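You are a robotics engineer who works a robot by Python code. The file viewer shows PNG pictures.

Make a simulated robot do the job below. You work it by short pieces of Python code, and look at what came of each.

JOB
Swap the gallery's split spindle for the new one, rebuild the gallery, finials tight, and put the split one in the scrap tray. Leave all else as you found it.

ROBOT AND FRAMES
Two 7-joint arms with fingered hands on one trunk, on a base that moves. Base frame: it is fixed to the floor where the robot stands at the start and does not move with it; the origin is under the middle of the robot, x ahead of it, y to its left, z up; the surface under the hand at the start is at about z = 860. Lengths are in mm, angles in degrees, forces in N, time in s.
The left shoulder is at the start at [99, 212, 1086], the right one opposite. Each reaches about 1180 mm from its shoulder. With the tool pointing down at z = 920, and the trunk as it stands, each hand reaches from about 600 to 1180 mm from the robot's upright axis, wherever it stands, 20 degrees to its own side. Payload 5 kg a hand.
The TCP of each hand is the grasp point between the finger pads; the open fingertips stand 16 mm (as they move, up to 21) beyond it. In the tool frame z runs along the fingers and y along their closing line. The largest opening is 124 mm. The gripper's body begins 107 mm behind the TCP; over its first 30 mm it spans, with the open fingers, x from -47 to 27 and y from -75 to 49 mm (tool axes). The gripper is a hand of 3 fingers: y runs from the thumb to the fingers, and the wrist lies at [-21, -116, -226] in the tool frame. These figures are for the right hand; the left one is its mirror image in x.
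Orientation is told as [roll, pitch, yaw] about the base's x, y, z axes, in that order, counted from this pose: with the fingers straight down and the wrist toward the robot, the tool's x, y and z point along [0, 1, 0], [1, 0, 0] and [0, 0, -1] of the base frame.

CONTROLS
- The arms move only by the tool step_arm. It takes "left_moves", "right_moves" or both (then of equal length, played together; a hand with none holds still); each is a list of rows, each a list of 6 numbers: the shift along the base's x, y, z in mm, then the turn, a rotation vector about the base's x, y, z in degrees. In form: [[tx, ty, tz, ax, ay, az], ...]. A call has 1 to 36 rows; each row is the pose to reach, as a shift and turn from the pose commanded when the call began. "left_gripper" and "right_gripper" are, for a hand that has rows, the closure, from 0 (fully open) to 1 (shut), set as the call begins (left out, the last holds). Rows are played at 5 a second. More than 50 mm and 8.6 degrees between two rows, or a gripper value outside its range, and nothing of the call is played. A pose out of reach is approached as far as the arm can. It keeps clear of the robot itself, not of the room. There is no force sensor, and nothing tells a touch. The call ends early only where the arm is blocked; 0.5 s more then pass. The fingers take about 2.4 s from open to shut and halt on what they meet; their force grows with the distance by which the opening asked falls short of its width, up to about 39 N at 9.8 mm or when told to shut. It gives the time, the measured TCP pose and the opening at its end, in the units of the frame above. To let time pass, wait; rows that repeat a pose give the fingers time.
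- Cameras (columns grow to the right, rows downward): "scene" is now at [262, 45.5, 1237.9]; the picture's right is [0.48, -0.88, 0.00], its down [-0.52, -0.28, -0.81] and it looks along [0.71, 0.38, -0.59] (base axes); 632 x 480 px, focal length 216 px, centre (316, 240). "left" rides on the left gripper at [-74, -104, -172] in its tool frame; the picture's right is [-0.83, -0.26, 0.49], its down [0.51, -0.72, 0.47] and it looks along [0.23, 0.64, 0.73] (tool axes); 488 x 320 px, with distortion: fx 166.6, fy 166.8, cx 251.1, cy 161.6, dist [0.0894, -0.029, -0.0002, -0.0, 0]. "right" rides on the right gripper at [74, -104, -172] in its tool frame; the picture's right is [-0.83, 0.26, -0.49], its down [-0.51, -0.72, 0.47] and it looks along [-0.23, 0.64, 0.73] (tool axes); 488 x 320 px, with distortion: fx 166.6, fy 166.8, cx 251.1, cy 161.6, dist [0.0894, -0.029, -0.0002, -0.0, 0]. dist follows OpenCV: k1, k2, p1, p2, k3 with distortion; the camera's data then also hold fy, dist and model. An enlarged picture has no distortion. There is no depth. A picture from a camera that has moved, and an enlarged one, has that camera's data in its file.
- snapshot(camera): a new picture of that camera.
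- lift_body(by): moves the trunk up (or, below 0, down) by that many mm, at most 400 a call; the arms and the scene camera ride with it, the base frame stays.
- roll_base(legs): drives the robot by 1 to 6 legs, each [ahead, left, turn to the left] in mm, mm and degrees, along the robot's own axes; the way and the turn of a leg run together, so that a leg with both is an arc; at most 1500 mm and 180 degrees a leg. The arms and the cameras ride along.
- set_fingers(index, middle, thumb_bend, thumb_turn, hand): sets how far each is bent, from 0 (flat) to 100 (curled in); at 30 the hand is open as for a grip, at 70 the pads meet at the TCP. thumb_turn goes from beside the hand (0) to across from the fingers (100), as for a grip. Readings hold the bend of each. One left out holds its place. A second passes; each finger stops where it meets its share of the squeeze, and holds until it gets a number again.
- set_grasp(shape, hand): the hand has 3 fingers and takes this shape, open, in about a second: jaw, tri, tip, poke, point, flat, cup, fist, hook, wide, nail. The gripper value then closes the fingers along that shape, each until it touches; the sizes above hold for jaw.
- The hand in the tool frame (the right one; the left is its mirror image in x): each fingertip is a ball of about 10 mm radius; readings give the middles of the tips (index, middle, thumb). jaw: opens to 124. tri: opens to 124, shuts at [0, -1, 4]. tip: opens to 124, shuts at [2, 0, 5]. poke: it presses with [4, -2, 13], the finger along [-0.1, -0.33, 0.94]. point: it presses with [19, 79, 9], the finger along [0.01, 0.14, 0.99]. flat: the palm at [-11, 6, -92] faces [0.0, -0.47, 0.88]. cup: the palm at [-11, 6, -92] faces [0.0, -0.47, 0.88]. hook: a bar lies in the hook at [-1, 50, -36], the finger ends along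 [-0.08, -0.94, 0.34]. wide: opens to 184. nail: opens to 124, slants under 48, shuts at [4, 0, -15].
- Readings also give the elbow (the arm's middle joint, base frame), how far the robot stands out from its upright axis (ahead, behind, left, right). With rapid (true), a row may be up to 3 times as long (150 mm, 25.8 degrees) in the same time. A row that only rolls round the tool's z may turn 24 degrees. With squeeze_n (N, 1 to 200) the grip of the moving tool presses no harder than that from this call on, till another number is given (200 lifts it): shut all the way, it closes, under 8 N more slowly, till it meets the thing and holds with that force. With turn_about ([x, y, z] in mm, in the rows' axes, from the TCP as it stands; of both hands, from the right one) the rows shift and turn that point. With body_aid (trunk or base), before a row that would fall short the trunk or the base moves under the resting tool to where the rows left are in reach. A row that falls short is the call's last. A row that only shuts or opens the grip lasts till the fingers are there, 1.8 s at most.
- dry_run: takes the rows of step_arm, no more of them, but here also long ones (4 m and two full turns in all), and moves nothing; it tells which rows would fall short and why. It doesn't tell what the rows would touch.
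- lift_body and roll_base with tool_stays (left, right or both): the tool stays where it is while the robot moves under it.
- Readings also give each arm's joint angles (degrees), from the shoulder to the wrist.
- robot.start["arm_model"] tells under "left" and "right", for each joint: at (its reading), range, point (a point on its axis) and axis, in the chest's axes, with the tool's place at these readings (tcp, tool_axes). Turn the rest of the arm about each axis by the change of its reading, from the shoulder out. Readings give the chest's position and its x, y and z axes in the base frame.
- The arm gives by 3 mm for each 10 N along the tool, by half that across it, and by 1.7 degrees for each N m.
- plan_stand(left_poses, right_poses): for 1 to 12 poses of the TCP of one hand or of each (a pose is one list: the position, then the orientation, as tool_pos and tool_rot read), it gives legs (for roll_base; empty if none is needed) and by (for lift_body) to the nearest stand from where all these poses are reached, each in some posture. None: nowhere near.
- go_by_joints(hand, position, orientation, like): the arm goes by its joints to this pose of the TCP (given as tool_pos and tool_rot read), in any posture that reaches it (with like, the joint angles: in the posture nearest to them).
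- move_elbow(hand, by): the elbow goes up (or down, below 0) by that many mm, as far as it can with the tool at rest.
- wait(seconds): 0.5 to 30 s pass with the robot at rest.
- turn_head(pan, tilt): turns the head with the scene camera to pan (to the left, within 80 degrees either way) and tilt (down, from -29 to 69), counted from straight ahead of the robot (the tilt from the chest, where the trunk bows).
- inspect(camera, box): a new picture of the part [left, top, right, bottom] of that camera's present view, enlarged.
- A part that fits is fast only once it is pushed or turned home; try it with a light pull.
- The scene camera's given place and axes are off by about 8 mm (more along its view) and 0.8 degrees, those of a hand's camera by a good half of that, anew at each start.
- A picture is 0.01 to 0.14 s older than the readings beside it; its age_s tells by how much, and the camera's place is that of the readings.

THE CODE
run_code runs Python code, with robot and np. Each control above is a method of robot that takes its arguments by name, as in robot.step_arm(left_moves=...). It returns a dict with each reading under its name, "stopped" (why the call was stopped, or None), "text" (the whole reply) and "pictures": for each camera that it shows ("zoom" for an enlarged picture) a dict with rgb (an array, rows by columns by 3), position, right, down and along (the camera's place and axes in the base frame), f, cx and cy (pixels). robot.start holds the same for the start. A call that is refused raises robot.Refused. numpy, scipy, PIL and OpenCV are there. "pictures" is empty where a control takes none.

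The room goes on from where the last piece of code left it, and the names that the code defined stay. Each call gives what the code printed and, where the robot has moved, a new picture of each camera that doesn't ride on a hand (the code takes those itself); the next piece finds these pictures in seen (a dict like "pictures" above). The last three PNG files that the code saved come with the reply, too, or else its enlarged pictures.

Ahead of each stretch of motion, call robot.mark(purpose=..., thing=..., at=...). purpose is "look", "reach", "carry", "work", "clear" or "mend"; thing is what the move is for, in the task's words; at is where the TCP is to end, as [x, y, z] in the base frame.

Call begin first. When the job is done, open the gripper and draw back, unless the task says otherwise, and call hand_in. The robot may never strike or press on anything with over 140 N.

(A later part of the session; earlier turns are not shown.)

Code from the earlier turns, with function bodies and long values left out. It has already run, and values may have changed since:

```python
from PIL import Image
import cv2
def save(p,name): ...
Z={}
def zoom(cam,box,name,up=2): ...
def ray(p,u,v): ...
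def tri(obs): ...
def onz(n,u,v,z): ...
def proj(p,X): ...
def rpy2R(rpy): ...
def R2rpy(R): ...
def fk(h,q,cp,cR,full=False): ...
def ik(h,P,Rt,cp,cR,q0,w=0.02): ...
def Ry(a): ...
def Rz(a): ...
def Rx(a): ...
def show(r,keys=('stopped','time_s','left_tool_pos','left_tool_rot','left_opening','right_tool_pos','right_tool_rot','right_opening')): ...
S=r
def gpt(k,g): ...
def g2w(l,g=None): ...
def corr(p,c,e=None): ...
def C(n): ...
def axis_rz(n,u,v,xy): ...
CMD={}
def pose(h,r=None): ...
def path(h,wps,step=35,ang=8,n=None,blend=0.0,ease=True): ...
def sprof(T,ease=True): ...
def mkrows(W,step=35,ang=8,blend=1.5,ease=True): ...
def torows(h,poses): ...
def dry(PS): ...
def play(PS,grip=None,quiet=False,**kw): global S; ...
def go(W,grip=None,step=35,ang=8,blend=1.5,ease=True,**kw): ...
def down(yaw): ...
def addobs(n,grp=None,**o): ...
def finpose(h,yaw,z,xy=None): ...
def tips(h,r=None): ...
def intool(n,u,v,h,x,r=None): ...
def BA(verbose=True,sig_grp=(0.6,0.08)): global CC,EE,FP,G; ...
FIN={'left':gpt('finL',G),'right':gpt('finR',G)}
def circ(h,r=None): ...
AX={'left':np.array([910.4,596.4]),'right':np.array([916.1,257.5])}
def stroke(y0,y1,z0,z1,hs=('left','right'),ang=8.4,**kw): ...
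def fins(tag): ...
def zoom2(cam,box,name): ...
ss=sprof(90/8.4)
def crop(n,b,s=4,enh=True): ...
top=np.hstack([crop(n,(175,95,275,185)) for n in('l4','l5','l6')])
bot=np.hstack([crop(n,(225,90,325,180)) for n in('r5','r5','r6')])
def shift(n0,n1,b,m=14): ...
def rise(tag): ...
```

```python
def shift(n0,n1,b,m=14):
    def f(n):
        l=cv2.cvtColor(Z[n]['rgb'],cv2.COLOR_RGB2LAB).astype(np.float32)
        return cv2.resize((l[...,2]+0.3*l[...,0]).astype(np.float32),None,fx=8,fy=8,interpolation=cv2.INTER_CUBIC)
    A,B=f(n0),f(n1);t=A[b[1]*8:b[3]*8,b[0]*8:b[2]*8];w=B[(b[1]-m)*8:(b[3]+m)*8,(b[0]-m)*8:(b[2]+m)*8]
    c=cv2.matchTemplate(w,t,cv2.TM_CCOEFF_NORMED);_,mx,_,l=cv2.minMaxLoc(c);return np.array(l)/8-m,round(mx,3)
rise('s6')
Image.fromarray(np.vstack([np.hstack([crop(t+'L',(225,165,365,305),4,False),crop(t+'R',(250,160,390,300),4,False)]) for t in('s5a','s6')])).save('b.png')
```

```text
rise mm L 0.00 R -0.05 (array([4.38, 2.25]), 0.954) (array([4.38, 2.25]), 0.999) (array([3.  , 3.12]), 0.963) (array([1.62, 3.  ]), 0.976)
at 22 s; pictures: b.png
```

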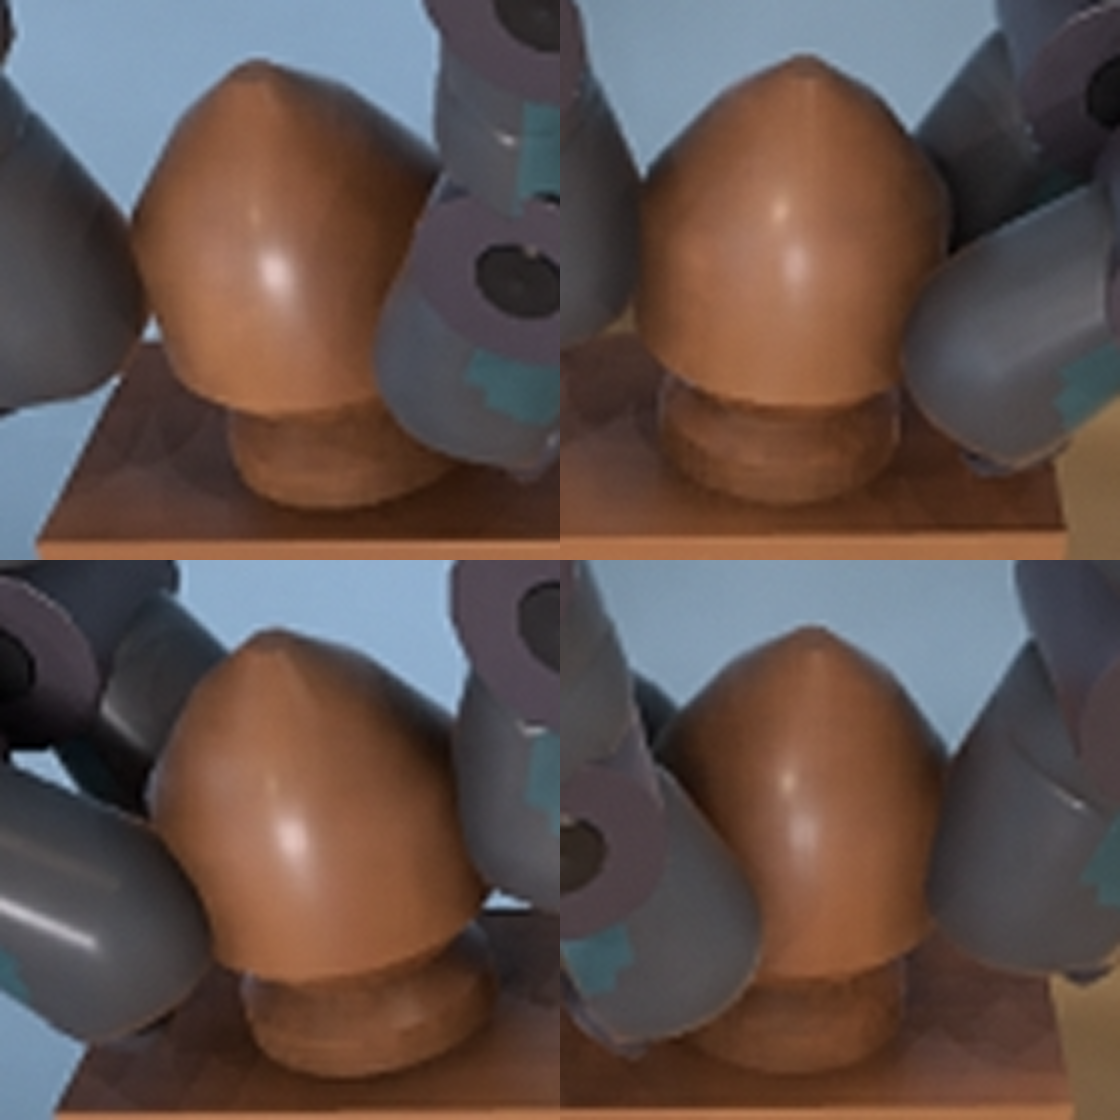

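```python
def hp(n,b,s=4,k=12):
    a=Z[n]['rgb'][b[1]:b[3],b[0]:b[2]].astype(np.float32)
    g=np.log(a[...,0]+a[...,1]*0.5+5)
    g=cv2.GaussianBlur(g,(0,0),0.7)-cv2.GaussianBlur(g,(0,0),3.5)
    return cv2.resize(np.clip(128+g*128*k*2.5,0,255).astype(np.uint8),None,fx=s,fy=s,interpolation=cv2.INTER_CUBIC)
Image.fromarray(np.vstack([np.hstack([hp(t+'L',(240,170,360,305)),hp(t+'R',(250,165,370,300))]) for t in('s5a','s6')])).save('a.png')
```

```text
at 22 s; pictures: a.png
```

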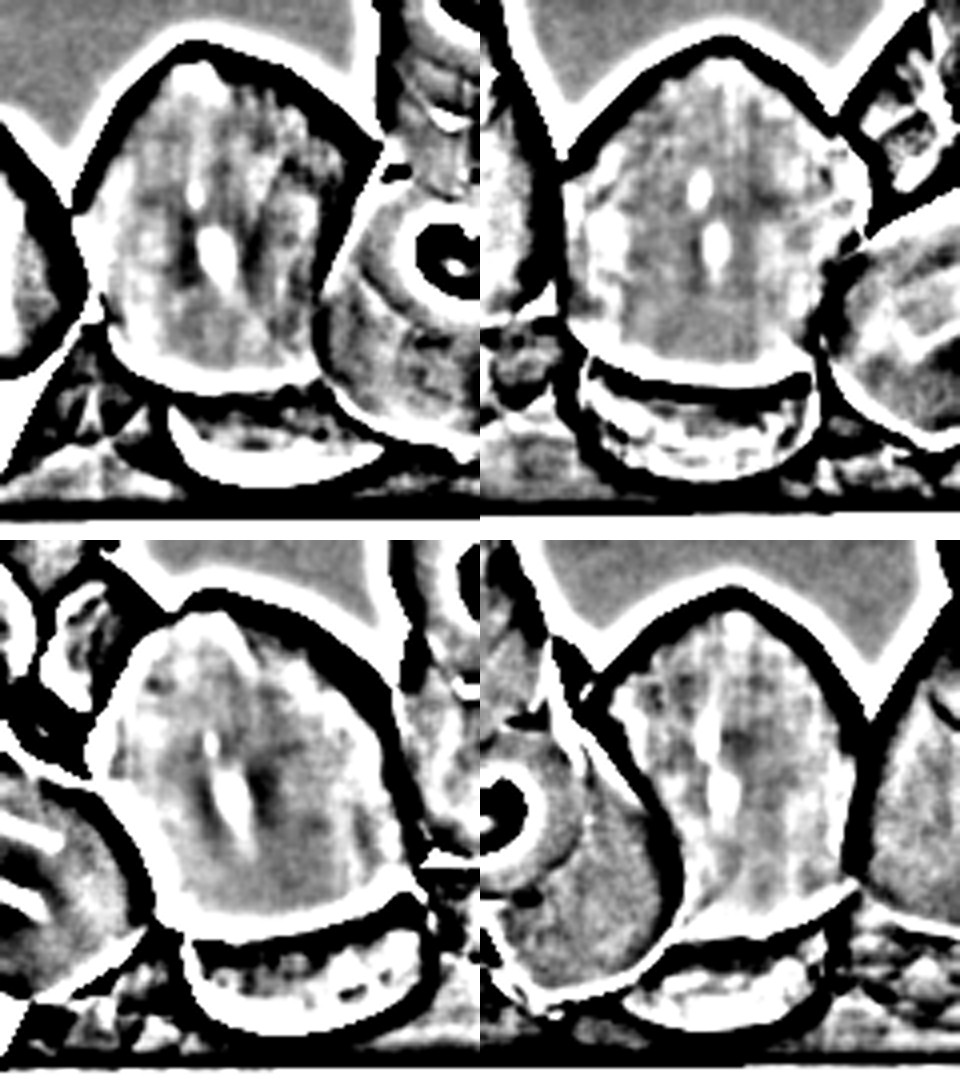

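```python
def regrip(y0,y1,z,hs=('left','right'),ang=17,sq=25,close=True):
    zz=z if isinstance(z,dict) else {h:z for h in hs}
    ss=sprof(abs(y1-y0)/ang)
    PS={h:[CMD[h]]+[finpose(h,y0+(y1-y0)*s,zz[h],AX[h]) for s in ss] for h in hs}
    try: play(PS,grip={h:0.6 for h in hs},quiet=True)
    except robot.Refused as e:
        print('refused',e)
        PS={}
        for h in hs:
            c=np.r_[AX[h],zz[h]]
            PS[h]=[CMD[h],(c,down(y0))]+[(c,down(y0+(y1-y0)*s)) for s in ss]+[finpose(h,y1,zz[h],AX[h])]
        play(PS,grip={h:0.6 for h in hs},quiet=True)
    if close: return play({h:[CMD[h]] for h in hs},grip={h:1 for h in hs},squeeze_n=sq)
r=regrip(90,-90,1049.5)
fins('s7');zoom2('left',[215,150,305,260],'l7');zoom2('right',[195,150,285,260],'r7');rise('s7')
Image.fromarray(np.vstack([np.hstack([hp(t+'L',(240,170,360,305)),hp(t+'R',(250,165,370,300)),hp(l,(165,75,285,210))]) for t,l in(('s5a','l4'),('s7','l7'))])).save('a.png')
```

```text
t30.1 left [ 904.6  595.2 1047.8] [-0.1, -0.1, -89.9] err [-1.8 -1.7 -1.7] [-0.1  0.1  0.1] open 19.1 [[-8.5, 16.1, 5.2], [16.1, 18.2, 5.5], [0.8, -21.0, 2.8]] q [-55.2, 131.3, 70.2, 77.1, 135.9, -66.9, -73.8]
t30.1 right [ 920.1  256.1 1049.2] [0.0, 0.0, -89.8] err [ 0.  -1.9 -0.3] [0.  0.  0.2] open 17.0 [[8.0, 17.3, 4.9], [-14.8, 16.5, 5.1], [0.3, -21.1, 2.6]] q [129.3, 13.6, -116.2, 77.8, 91.0, -104.0, 147.6]
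rise mm L 0.49 R 0.38 (array([ 0.  , -1.25]), 0.983) (array([ 0.62, -0.12]), 0.999) (array([ 0.88, -0.88]), 0.985) (array([0.62, 0.  ]), 0.992)
at 30 s; pictures: scene, s7.png, a.png
```

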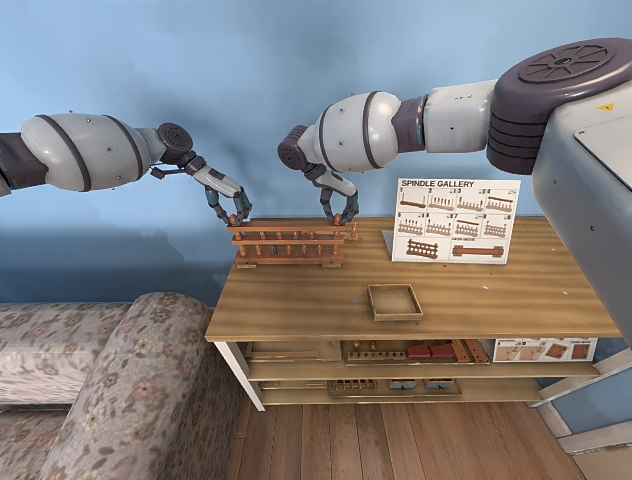

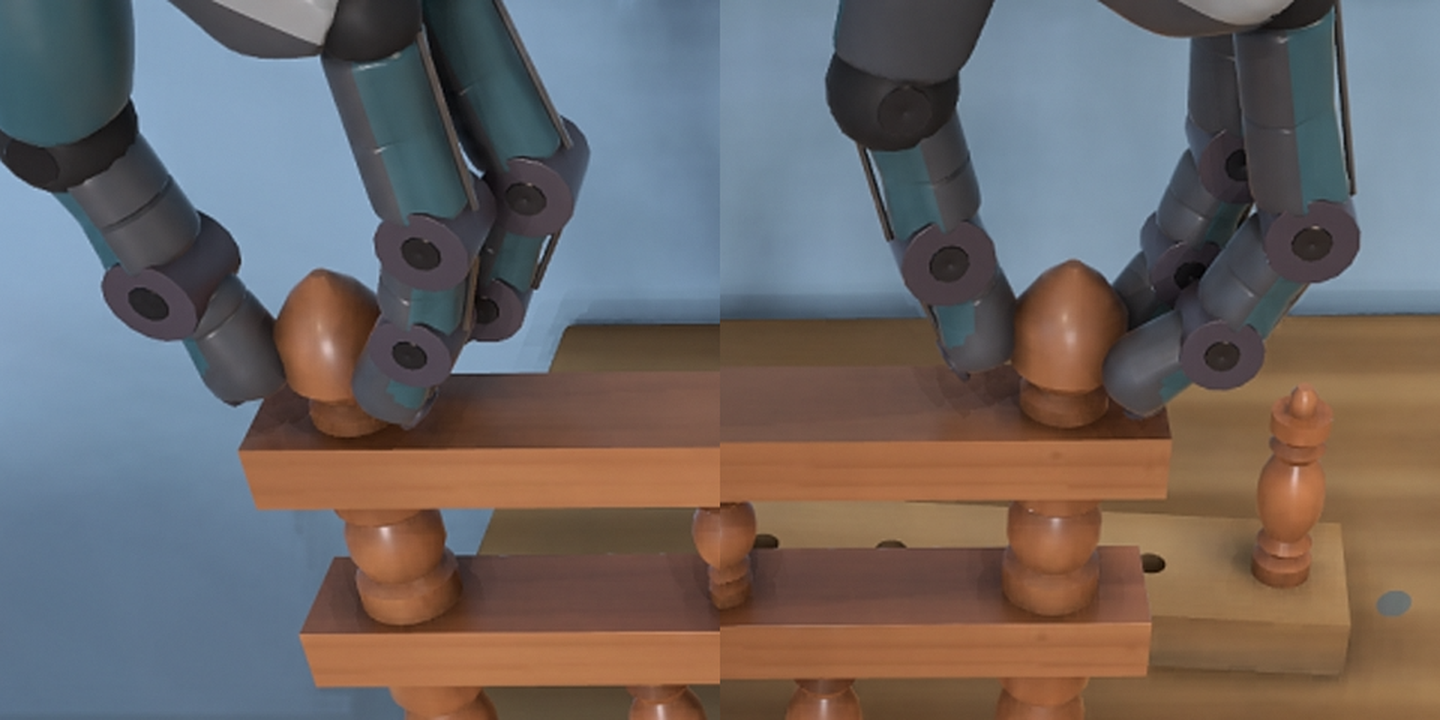

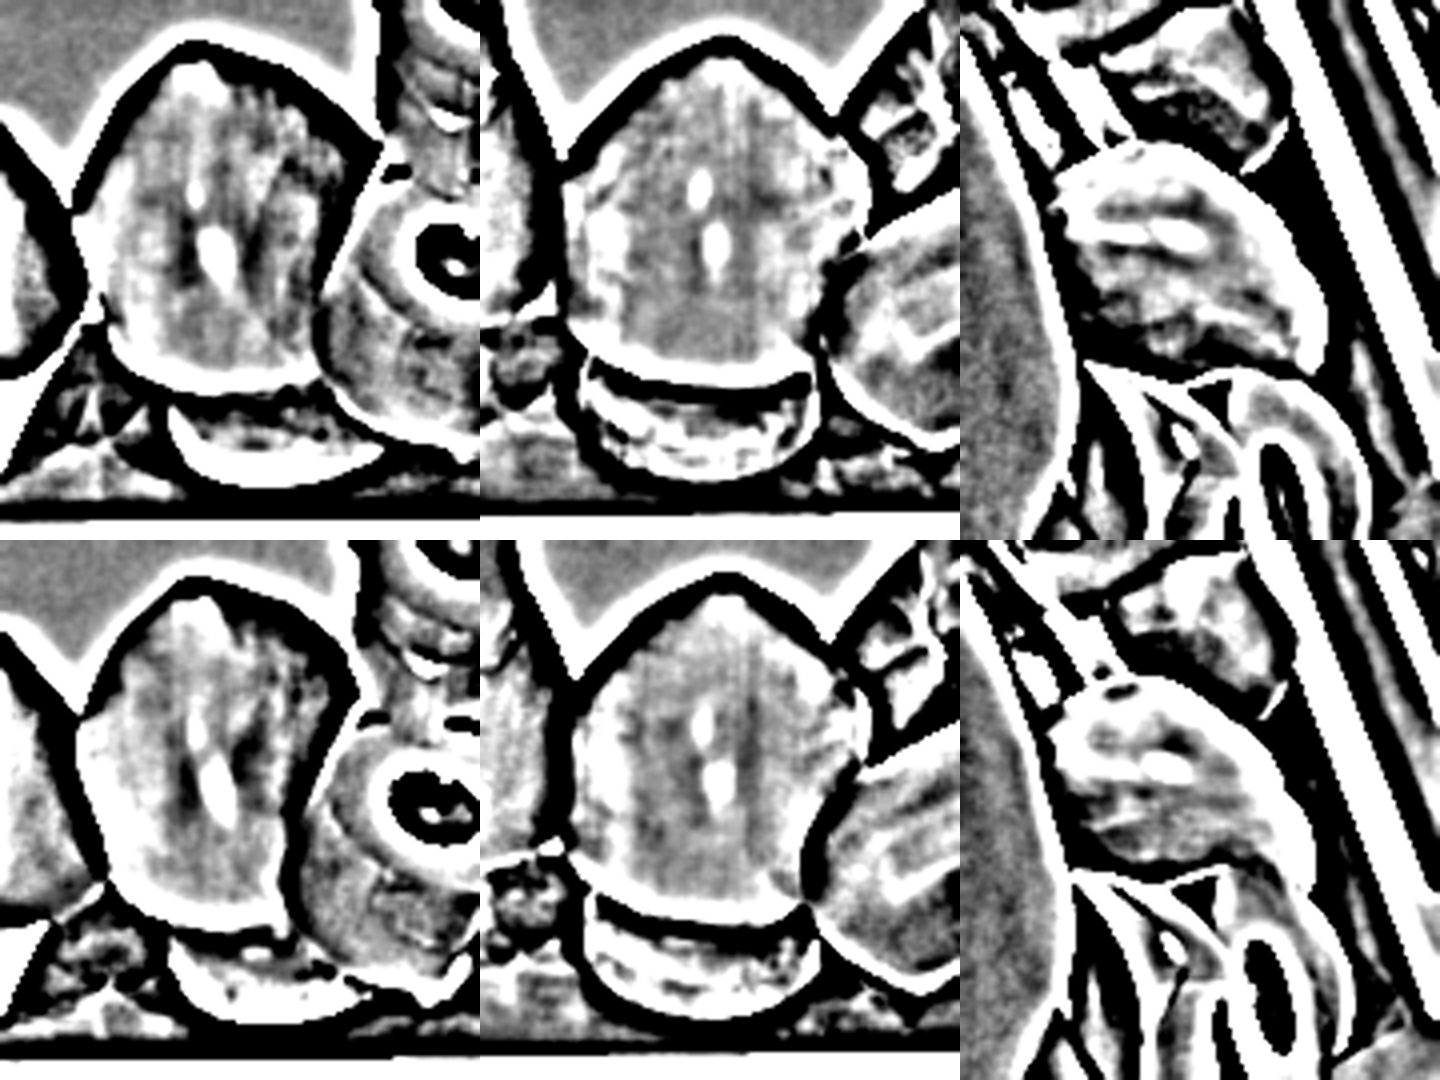

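```python
r=stroke(-90,90,1049.5,1051)
for h in FIN: print(h,circ(h))
fins('s8');rise('s8')
```

```text
t35.2 left [ 914.6  597.1 1051.3] [-0.1, 0.0, 90.0] err [0.2 1.2 0.3] [-0.  -0.1  0. ] open 17.6 [[-8.1, 13.7, 5.0], [16.1, 18.2, 5.5], [0.8, -21.0, 2.8]] q [-50.9, 146.6, 62.3, 87.3, 81.4, -101.3, 139.6]
t35.2 right [ 912.2  255.5 1050.4] [-0.3, -0.2, 90.2] err [ 0.1 -1.5 -0.6] [ 0.2 -0.3  0.2] open 16.0 [[9.4, 16.1, 4.9], [-16.7, 17.5, 4.8], [0.3, -21.1, 2.6]] q [115.7, 35.7, -97.3, 79.3, 123.7, -61.4, -56.2]
left (array([ 7.13, -0.88]), np.float64(21.087648071539792), array([ 907.48,  596.22, 1046.79]))
right (array([-4.56, -0.2 ]), np.float64(21.46029666090789), array([ 916.79,  255.33, 1045.92]))
rise mm L -0.27 R -0.22 (array([12.38, 14.  ]), 0.849) (array([11.  , 13.38]), 0.998) (array([ 0.62, 14.  ]), 0.945) (array([-1.12, 13.5 ]), 0.941)
at 35 s; pictures: scene, s8.png
```

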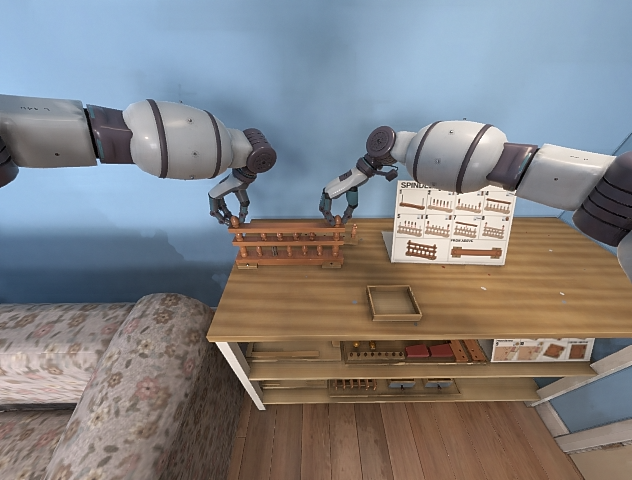

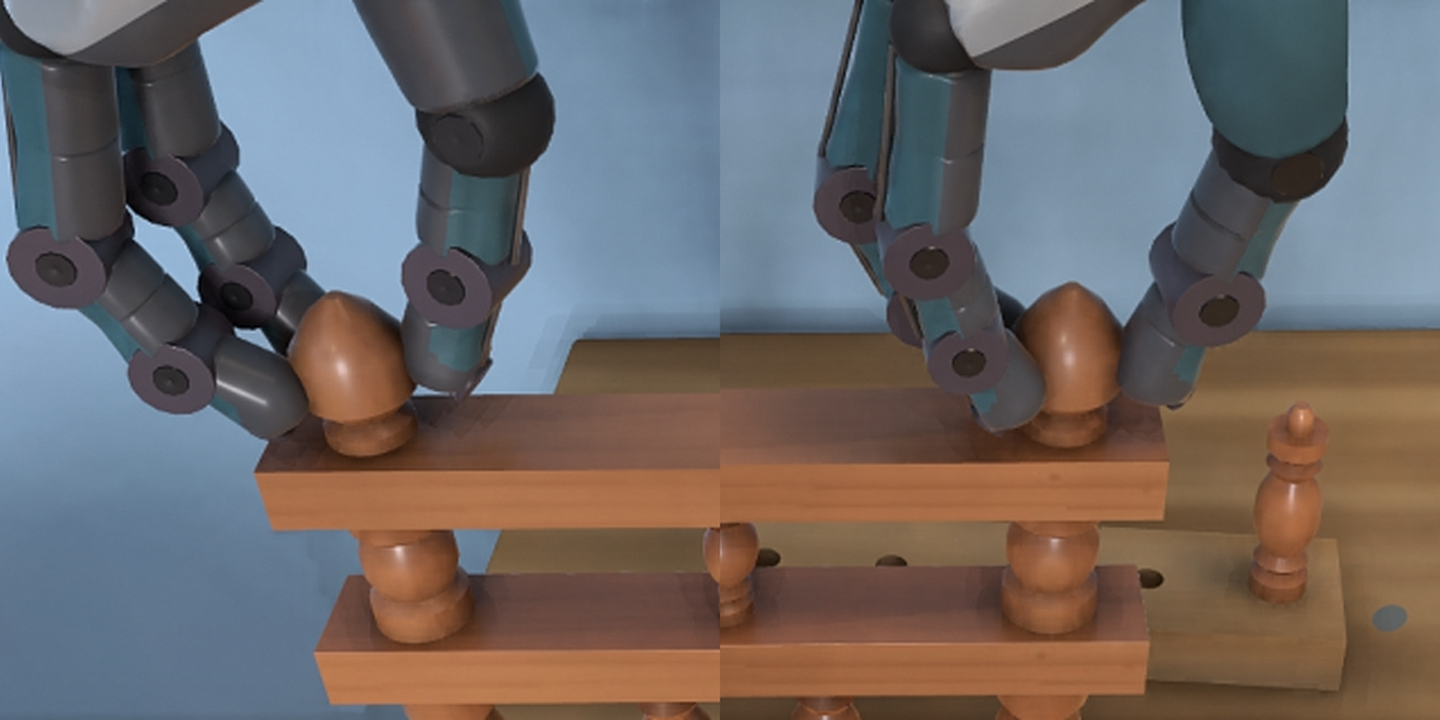

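```python
def rise(tag,m=26):
    a=shift('s5aL',tag+'L',(277,172,303,192),m+14);b=shift('s5aL',tag+'L',(225,302,290,350),m)
    c=shift('s5aR',tag+'R',(298,166,324,186),m+14);d=shift('s5aR',tag+'R',(330,296,390,345),m)
    print('rise mm L %.2f R %.2f'%((b[0][1]-a[0][1])/2.3,(d[0][1]-c[0][1])/2.3),a,b,c,d)
rise('s8')
r=play({h:[finpose(h,90,z,AX[h]) for z in(1052.5,1054)] for h in FIN})
fins('s9');rise('s9')
```

```text
rise mm L -0.38 R -0.38 (array([12.62, 14.25]), 0.85) (array([11.  , 13.38]), 0.998) (array([ 0.75, 14.38]), 0.95) (array([-1.12, 13.5 ]), 0.941)
t36.2 left [ 914.5  597.5 1051.7] [0.0, -0.1, 89.9] err [ 0.1  1.6 -2.3] [ 0.1 -0.  -0.1] open 17.6 [[-7.8, 14.4, 5.4], [16.4, 17.5, 5.2], [-1.0, -21.2, 3.3]] q [-50.5, 146.6, 62.3, 87.4, 81.5, -101.4, 139.5]
t36.2 right [ 912.1  255.4 1050.8] [-0.1, 0.1, 90.1] err [ 0.  -1.6 -3.2] [-0.1 -0.1  0.1] open 16.0 [[8.7, 16.4, 4.6], [-16.7, 17.5, 4.8], [0.3, -21.1, 2.6]] q [115.9, 35.6, -97.3, 79.3, 123.6, -61.7, -55.8]
rise mm L -0.11 R -0.38 (array([11.5, 12.5]), 0.898) (array([10.62, 12.25]), 0.999) (array([ 0.75, 13.  ]), 0.967) (array([-0.88, 12.12]), 0.951)
at 36 s; pictures: scene, s9.png
```

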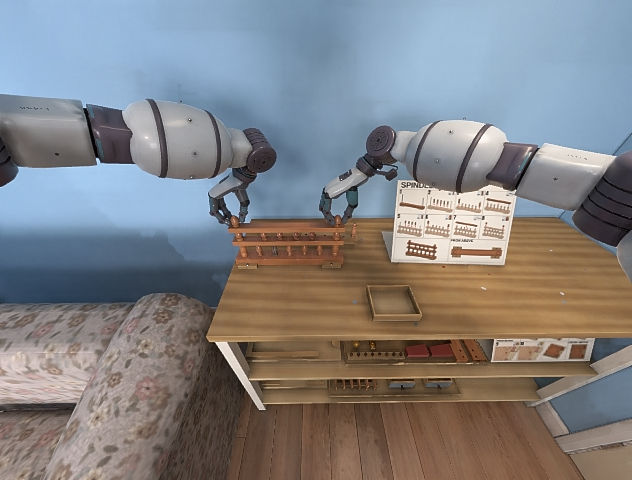

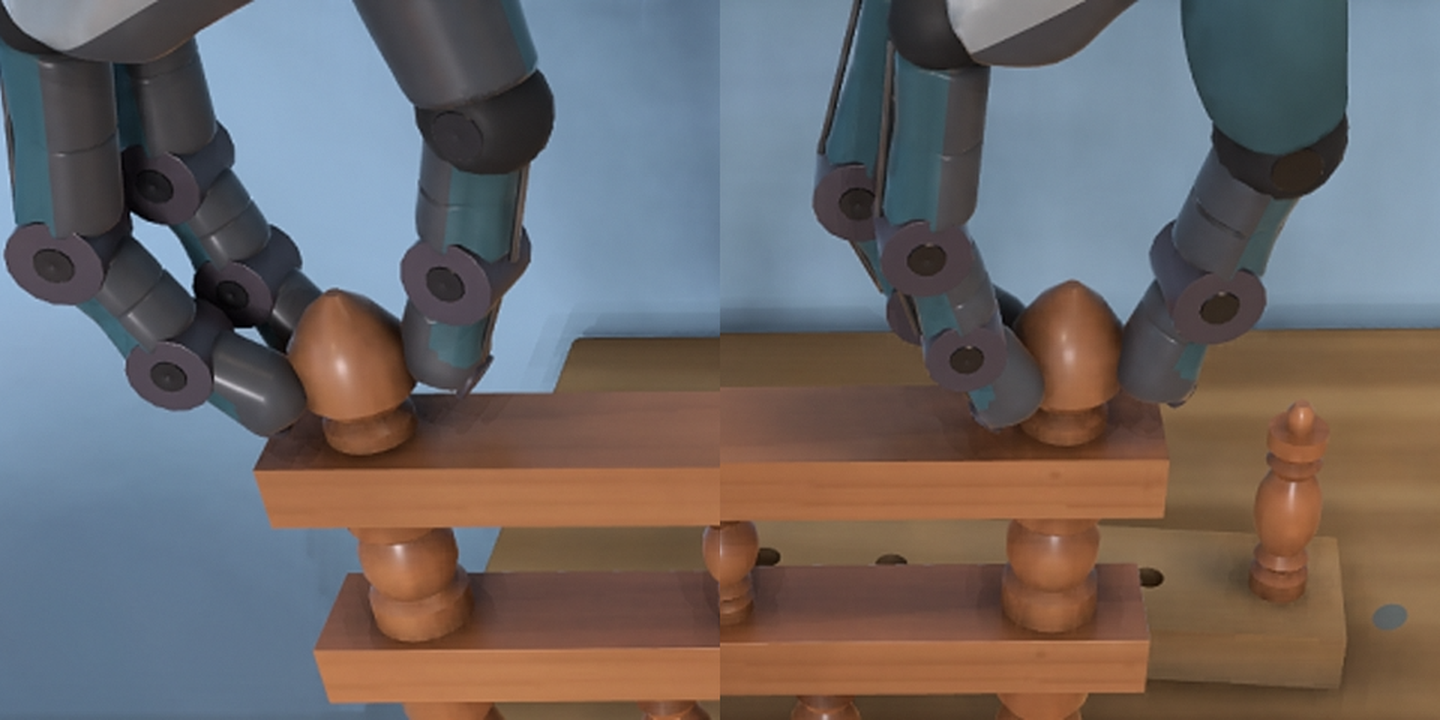

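```python
def rise(tag,m=26,v=False):
    out=[]
    for s,tb,rb,ck in(('L',(277,172,303,192),(225,302,290,350),'topLft'),('R',(298,166,324,186),(330,296,390,345),'topRft')):
        a=shift('s5a'+s,tag+s,tb,m+14);b=shift('s5a'+s,tag+s,rb,m)
        T=gpt('fin'+s,G);K=gpt(ck,G)-[0,0,8];q0,q1=C('s5a'+s),C(tag+s)
        pred=(proj(q1,T)-proj(q0,T))-(proj(q1,K)-proj(q0,K));k=proj(q1,T+[0,0,1])-proj(q1,T)
        d=a[0]-b[0]-pred;out.append((round(float(d[1]/k[1]),2),round(float(d[0]),1),a[1],b[1]))
    print(tag,'rise',out,Z[tag+'L']['position'])
for t in('s6','s7','s8','s9'): rise(t)
r=regrip(90,-90,1050.5)
fins('s10');rise('s10')
```

```text
s6 rise [(0.22, -0.1, 0.954, 0.999), (0.19, 1.1, 0.963, 0.976)] [ 330.2  328.3 1443.9]
s7 rise [(0.49, -0.7, 0.983, 0.999), (0.37, 0.2, 0.986, 0.992)] [ 331.3  327.7 1442. ]
s8 rise [(0.65, 1.9, 0.85, 0.998), (0.62, 0.9, 0.95, 0.941)] [ 327.8  328.4 1452.9]
s9 rise [(0.76, 1.1, 0.898, 0.999), (0.46, 0.8, 0.967, 0.951)] [ 328.6  328.2 1451.3]
t44.0 left [ 906.3  596.3 1050.7] [-0.1, 0.0, -90.0] err [-0.1 -0.6  0.2] [-0.   0.1 -0. ] open 18.2 [[-8.5, 16.2, 4.6], [16.8, 18.2, 3.4], [0.3, -20.6, 2.9]] q [-57.2, 131.5, 71.4, 76.4, 135.2, -67.3, -73.9]
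t44.0 right [ 919.3  256.2 1050.3] [0.1, 0.0, -89.9] err [-0.8 -1.8 -0.2] [ 0.  -0.1  0.1] open 18.2 [[7.5, 18.6, 4.6], [-16.1, 16.4, 5.1], [0.3, -20.6, 2.7]] q [127.6, 13.6, -115.6, 77.3, 90.2, -104.1, 147.6]
s10 rise [(0.94, -0.5, 0.983, 0.999), (0.5, 0.3, 0.983, 0.963)] [ 327.6  327.8 1449.6]
at 44 s; pictures: scene, s10.png
```

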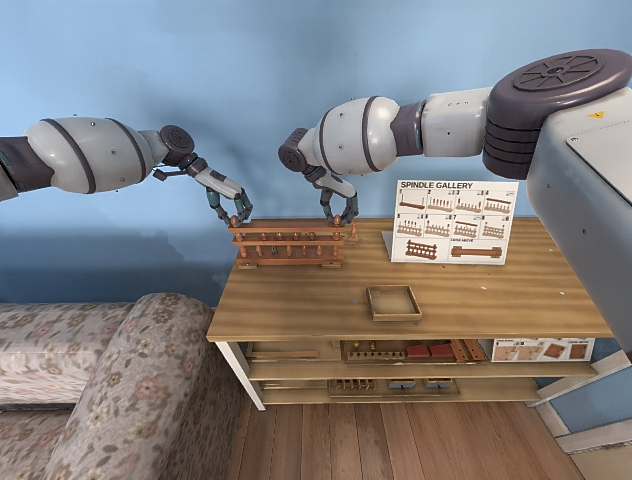

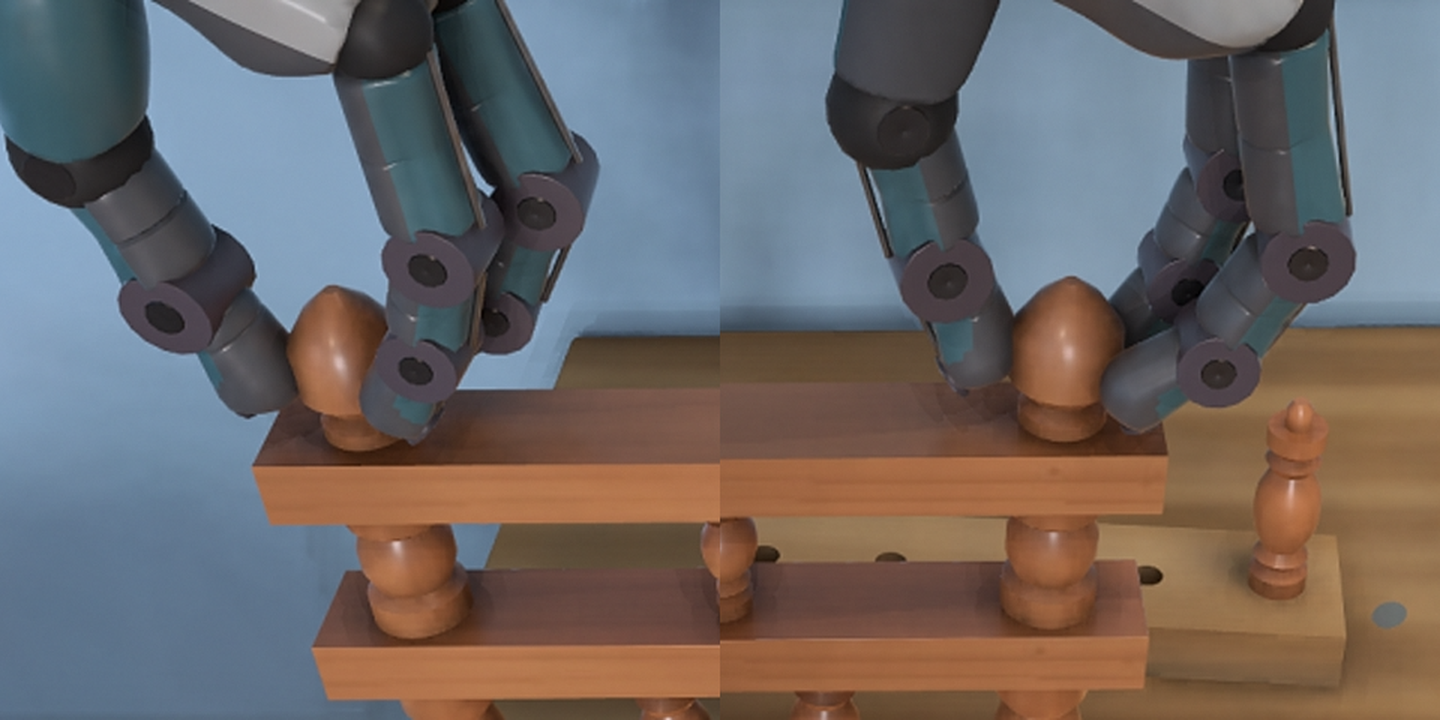

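```python
NT={'left':2,'right':2}
def zerr(h): return pose(h)[0][2]-CMD[h][0][2]
for k in range(2):
    z0=1049.5+0.5*NT['left']
    r=stroke(-90,90,z0,z0+3.5,ang=13)
    for h in NT: NT[h]+=1
    tag='s11_%d'%NT['left'];fins(tag);rise(tag)
    if max(zerr(h) for h in NT)>-1.0 or k==1: break
    r=regrip(90,-90,z0+0.5,ang=20)
print(NT)
```

```text
t47.8 left [ 915.4  596.6 1054.9] [-0.1, -0.3, 89.9] err [1.  0.7 0.9] [ 0.3 -0.1 -0.1] open 15.6 [[-8.6, 12.9, 4.1], [15.9, 17.6, 5.4], [-3.1, -20.3, 2.3]] q [-50.1, 146.8, 62.2, 87.1, 81.5, -101.6, 139.3]
t47.8 right [ 911.4  257.2 1052.4] [-0.4, -0.1, 90.2] err [-0.7  0.2 -1.6] [ 0.1 -0.4  0.2] open 16.7 [[8.2, 15.5, 3.5], [-17.2, 15.9, 4.1], [0.8, -21.8, 3.1]] q [116.2, 35.7, -97.1, 79.5, 123.6, -61.6, -56.0]
s11_3 rise [(0.81, 2.6, 0.735, 0.999), (1.11, 1.5, 0.947, 0.958)] [ 328.3  327.9 1449.7]
{'left': 3, 'right': 3}
at 48 s; pictures: scene, s11_3.png
```

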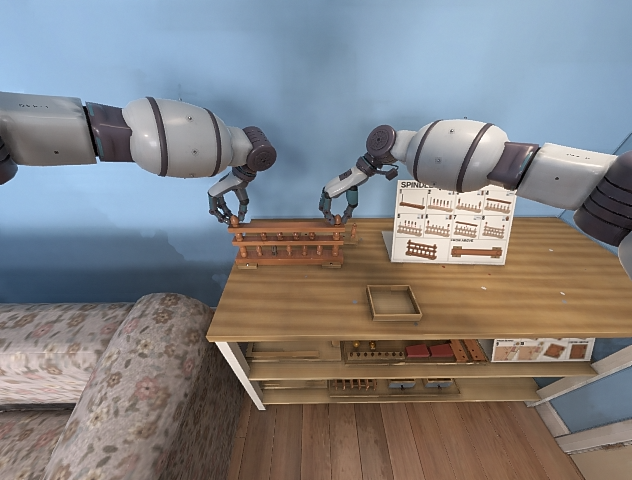

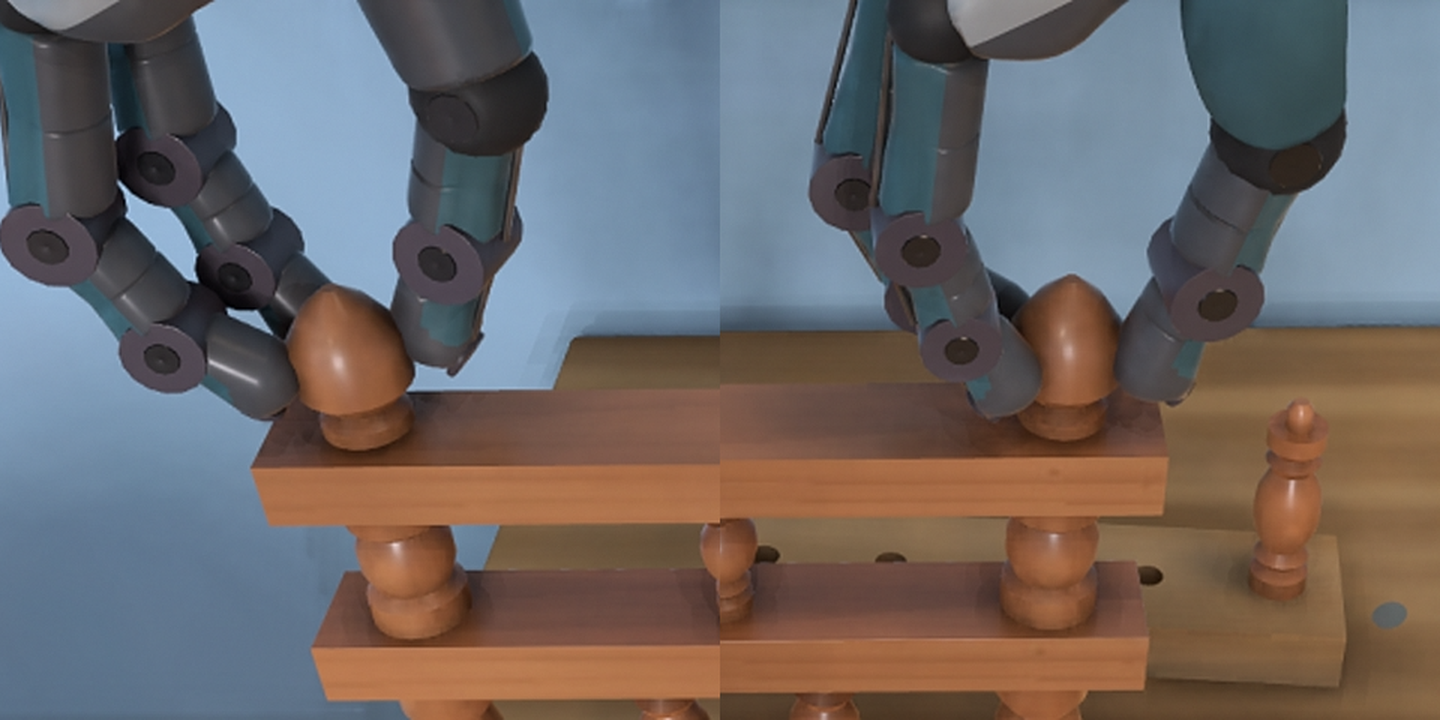

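```python
CT={'left':np.array([2.3,0.3,0.]),'right':np.array([-2.3,0.3,0.])}
regrip(90,-90,1050,ang=20,close=False)
print([ (pose(h)[0]-CMD[h][0]) for h in NT])
fins('s12');rise('s12')
Image.fromarray(np.vstack([np.hstack([crop(t+'L',(225,165,385,325),4,False),crop(t+'R',(240,160,400,320),4,False)]) for t in('s5a','s12')])).save('b.png')
```

```text
[array([-1.2, -0.4,  0. ]), array([-0.9, -0.6,  0.2])]
s12 rise [(1.61, -0.8, 0.974, 0.999), (1.11, 0.2, 0.982, 0.95)] [ 326.4  327.8 1451.2]
at 53 s; pictures: scene, s12.png, b.png
```

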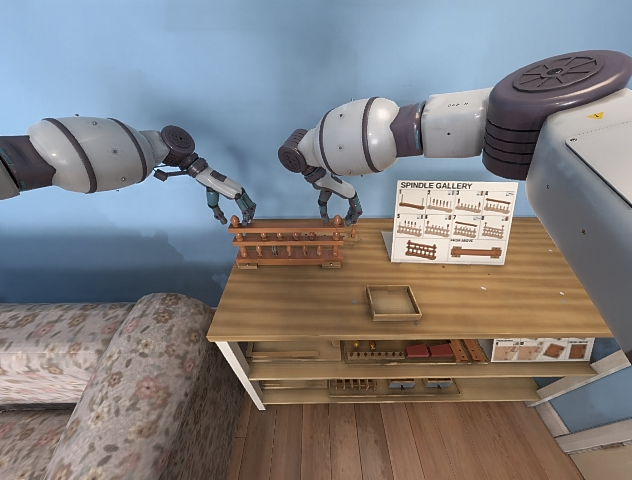

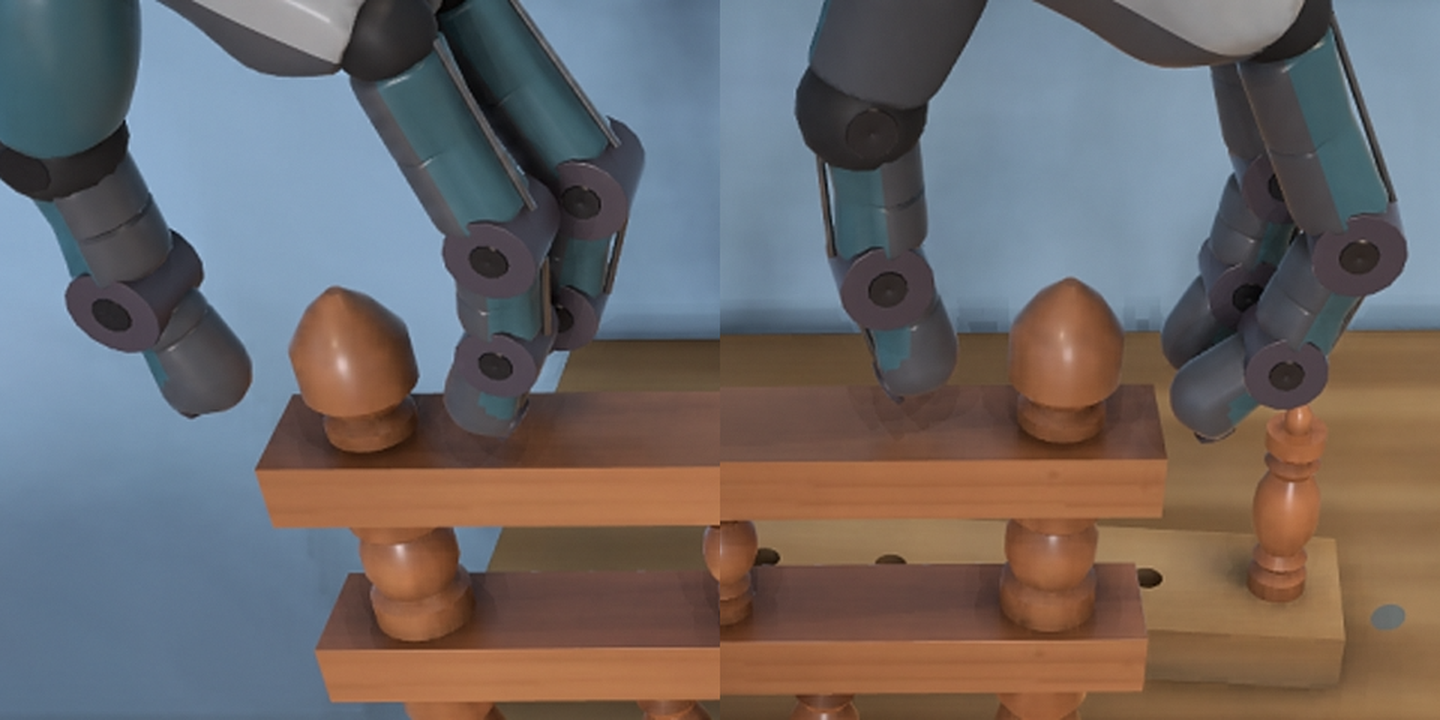

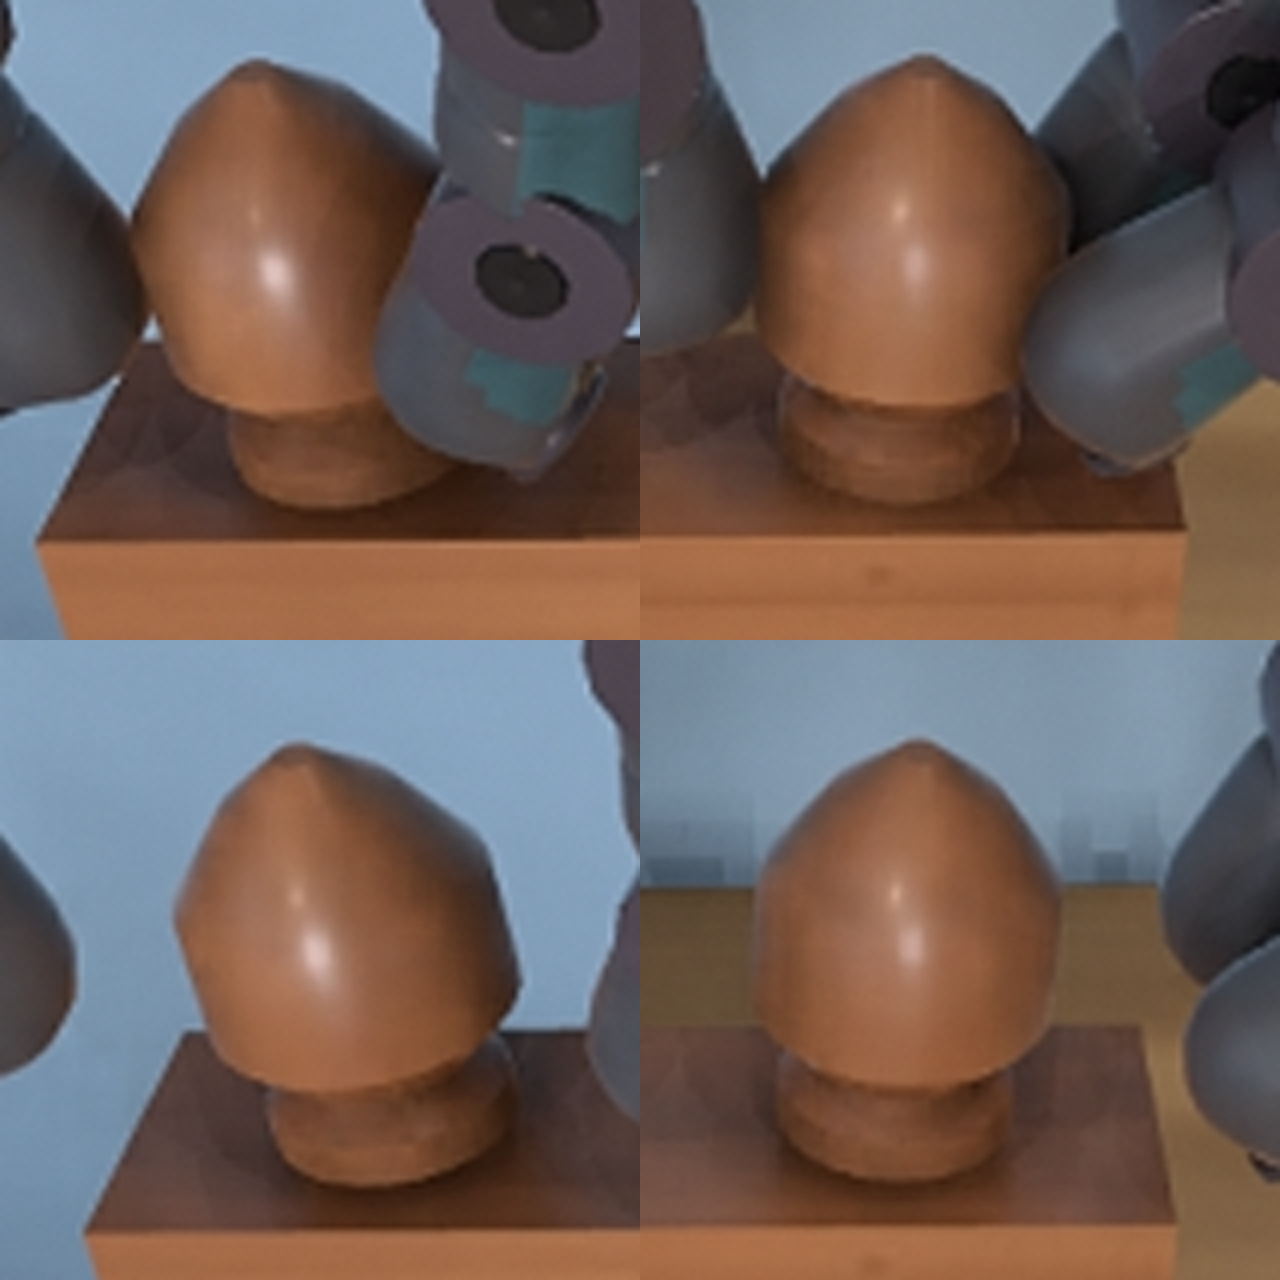

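```python
def unscrew(z0,hs=('left','right'),pull=2.5):
    ss=sprof(180/13)
    PS={h:[finpose(h,-90+180*s,z0+0.6*s+pull*max(0,(s-0.9)/0.1),AX[h]) for s in ss] for h in hs}
    r=play(PS)
    for h in hs: NT[h]+=1
    tag='s13_%d'%max(NT.values());fins(tag);rise(tag)
r=play({h:[CMD[h]] for h in NT},grip={h:1 for h in NT},squeeze_n=25)
for k in range(2):
    z0=1048.5+0.5*NT['left']
    unscrew(z0)
    if max(zerr(h) for h in NT)>-0.8 or k==1: break
    r=regrip(90,-90,z0+0.5,ang=20)
print(NT)
```

```text
t54.6 left [ 907.   596.1 1048.5] [-0.2, -0.2, -90.1] err [-1.1 -0.6 -1.5] [-0.2  0.2 -0.1] open 14.9 [[-8.9, 17.2, 4.4], [17.3, 15.6, 5.3], [0.3, -21.0, 4.1]] q [-56.9, 131.9, 70.3, 75.9, 136.2, -67.1, -74.7]
t54.6 right [ 917.5  256.4 1049.3] [0.1, -0.1, -89.9] err [-0.9 -1.4 -0.7] [-0.1 -0.1  0.1] open 16.3 [[8.7, 18.2, 5.2], [-15.3, 16.0, 5.0], [0.3, -21.4, 3.4]] q [127.3, 13.7, -115.6, 77.5, 90.0, -104.2, 147.9]
t58.5 left [ 913.4  596.1 1049.2] [0.2, 0.0, 90.1] err [ 0.7  0.  -3.9] [-0.   0.2  0.1] open 13.2 [[-10.3, 16.3, 4.8], [17.1, 15.0, 4.3], [0.3, -21.0, 4.1]] q [-50.7, 146.9, 61.5, 87.3, 81.9, -101.0, 139.7]
t58.5 right [ 914.8  256.8 1050. ] [-0.4, -0.2, 90.1] err [ 1.  -0.4 -3.1] [ 0.2 -0.4  0.1] open 16.3 [[10.2, 16.0, 4.9], [-16.1, 16.7, 4.2], [1.0, -21.5, 3.2]] q [115.1, 35.4, -97.2, 78.8, 123.6, -61.3, -56.4]
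s13_4 rise [(2.03, -1.2, 0.953, 0.999), (1.79, 1.2, 0.965, 0.936)] [ 326.6  327.9 1454.7]
t66.0 left [ 907.5  596.3 1049. ] [0.1, -0.2, -90.2] err [-0.6 -0.4 -1.5] [-0.2 -0.1 -0.2] open 18.9 [[-7.9, 18.4, 5.0], [15.7, 16.8, 5.6], [0.1, -20.9, 2.9]] q [-57.9, 132.1, 70.1, 75.6, 136.3, -66.6, -75.4]
t66.0 right [ 918.4  256.7 1049.9] [0.1, -0.2, -89.7] err [ 0.  -1.1 -0.6] [-0.2 -0.1  0.3] open 16.6 [[7.7, 18.0, 4.2], [-16.3, 15.4, 4.9], [-0.1, -21.7, 2.9]] q [125.6, 13.8, -114.6, 77.0, 88.7, -104.7, 147.6]
t69.8 left [ 913.9  595.2 1050.3] [0.0, -0.1, 90.1] err [ 1.2 -0.9 -3.3] [0.1 0.  0.1] open 15.9 [[-9.0, 15.9, 3.6], [17.1, 17.8, 4.8], [1.2, -20.5, 4.4]] q [-52.5, 147.0, 62.0, 86.7, 81.2, -100.8, 139.8]
t69.8 right [ 913.3  255.  1052.1] [-0.3, -0.4, 90.2] err [-0.5 -2.2 -1.5] [ 0.4 -0.3  0.2] open 16.9 [[8.2, 16.3, 5.3], [-16.3, 15.4, 4.9], [-0.1, -21.7, 2.9]] q [113.2, 35.2, -96.2, 78.1, 123.1, -61.7, -56.9]
s13_5 rise [(2.19, -1.3, 0.933, 0.984), (2.12, 1.5, 0.962, 0.887)] [ 321.7  327.4 1462.6]
{'left': 5, 'right': 5}
at 70 s; pictures: scene, s13_4.png, s13_5.png
```

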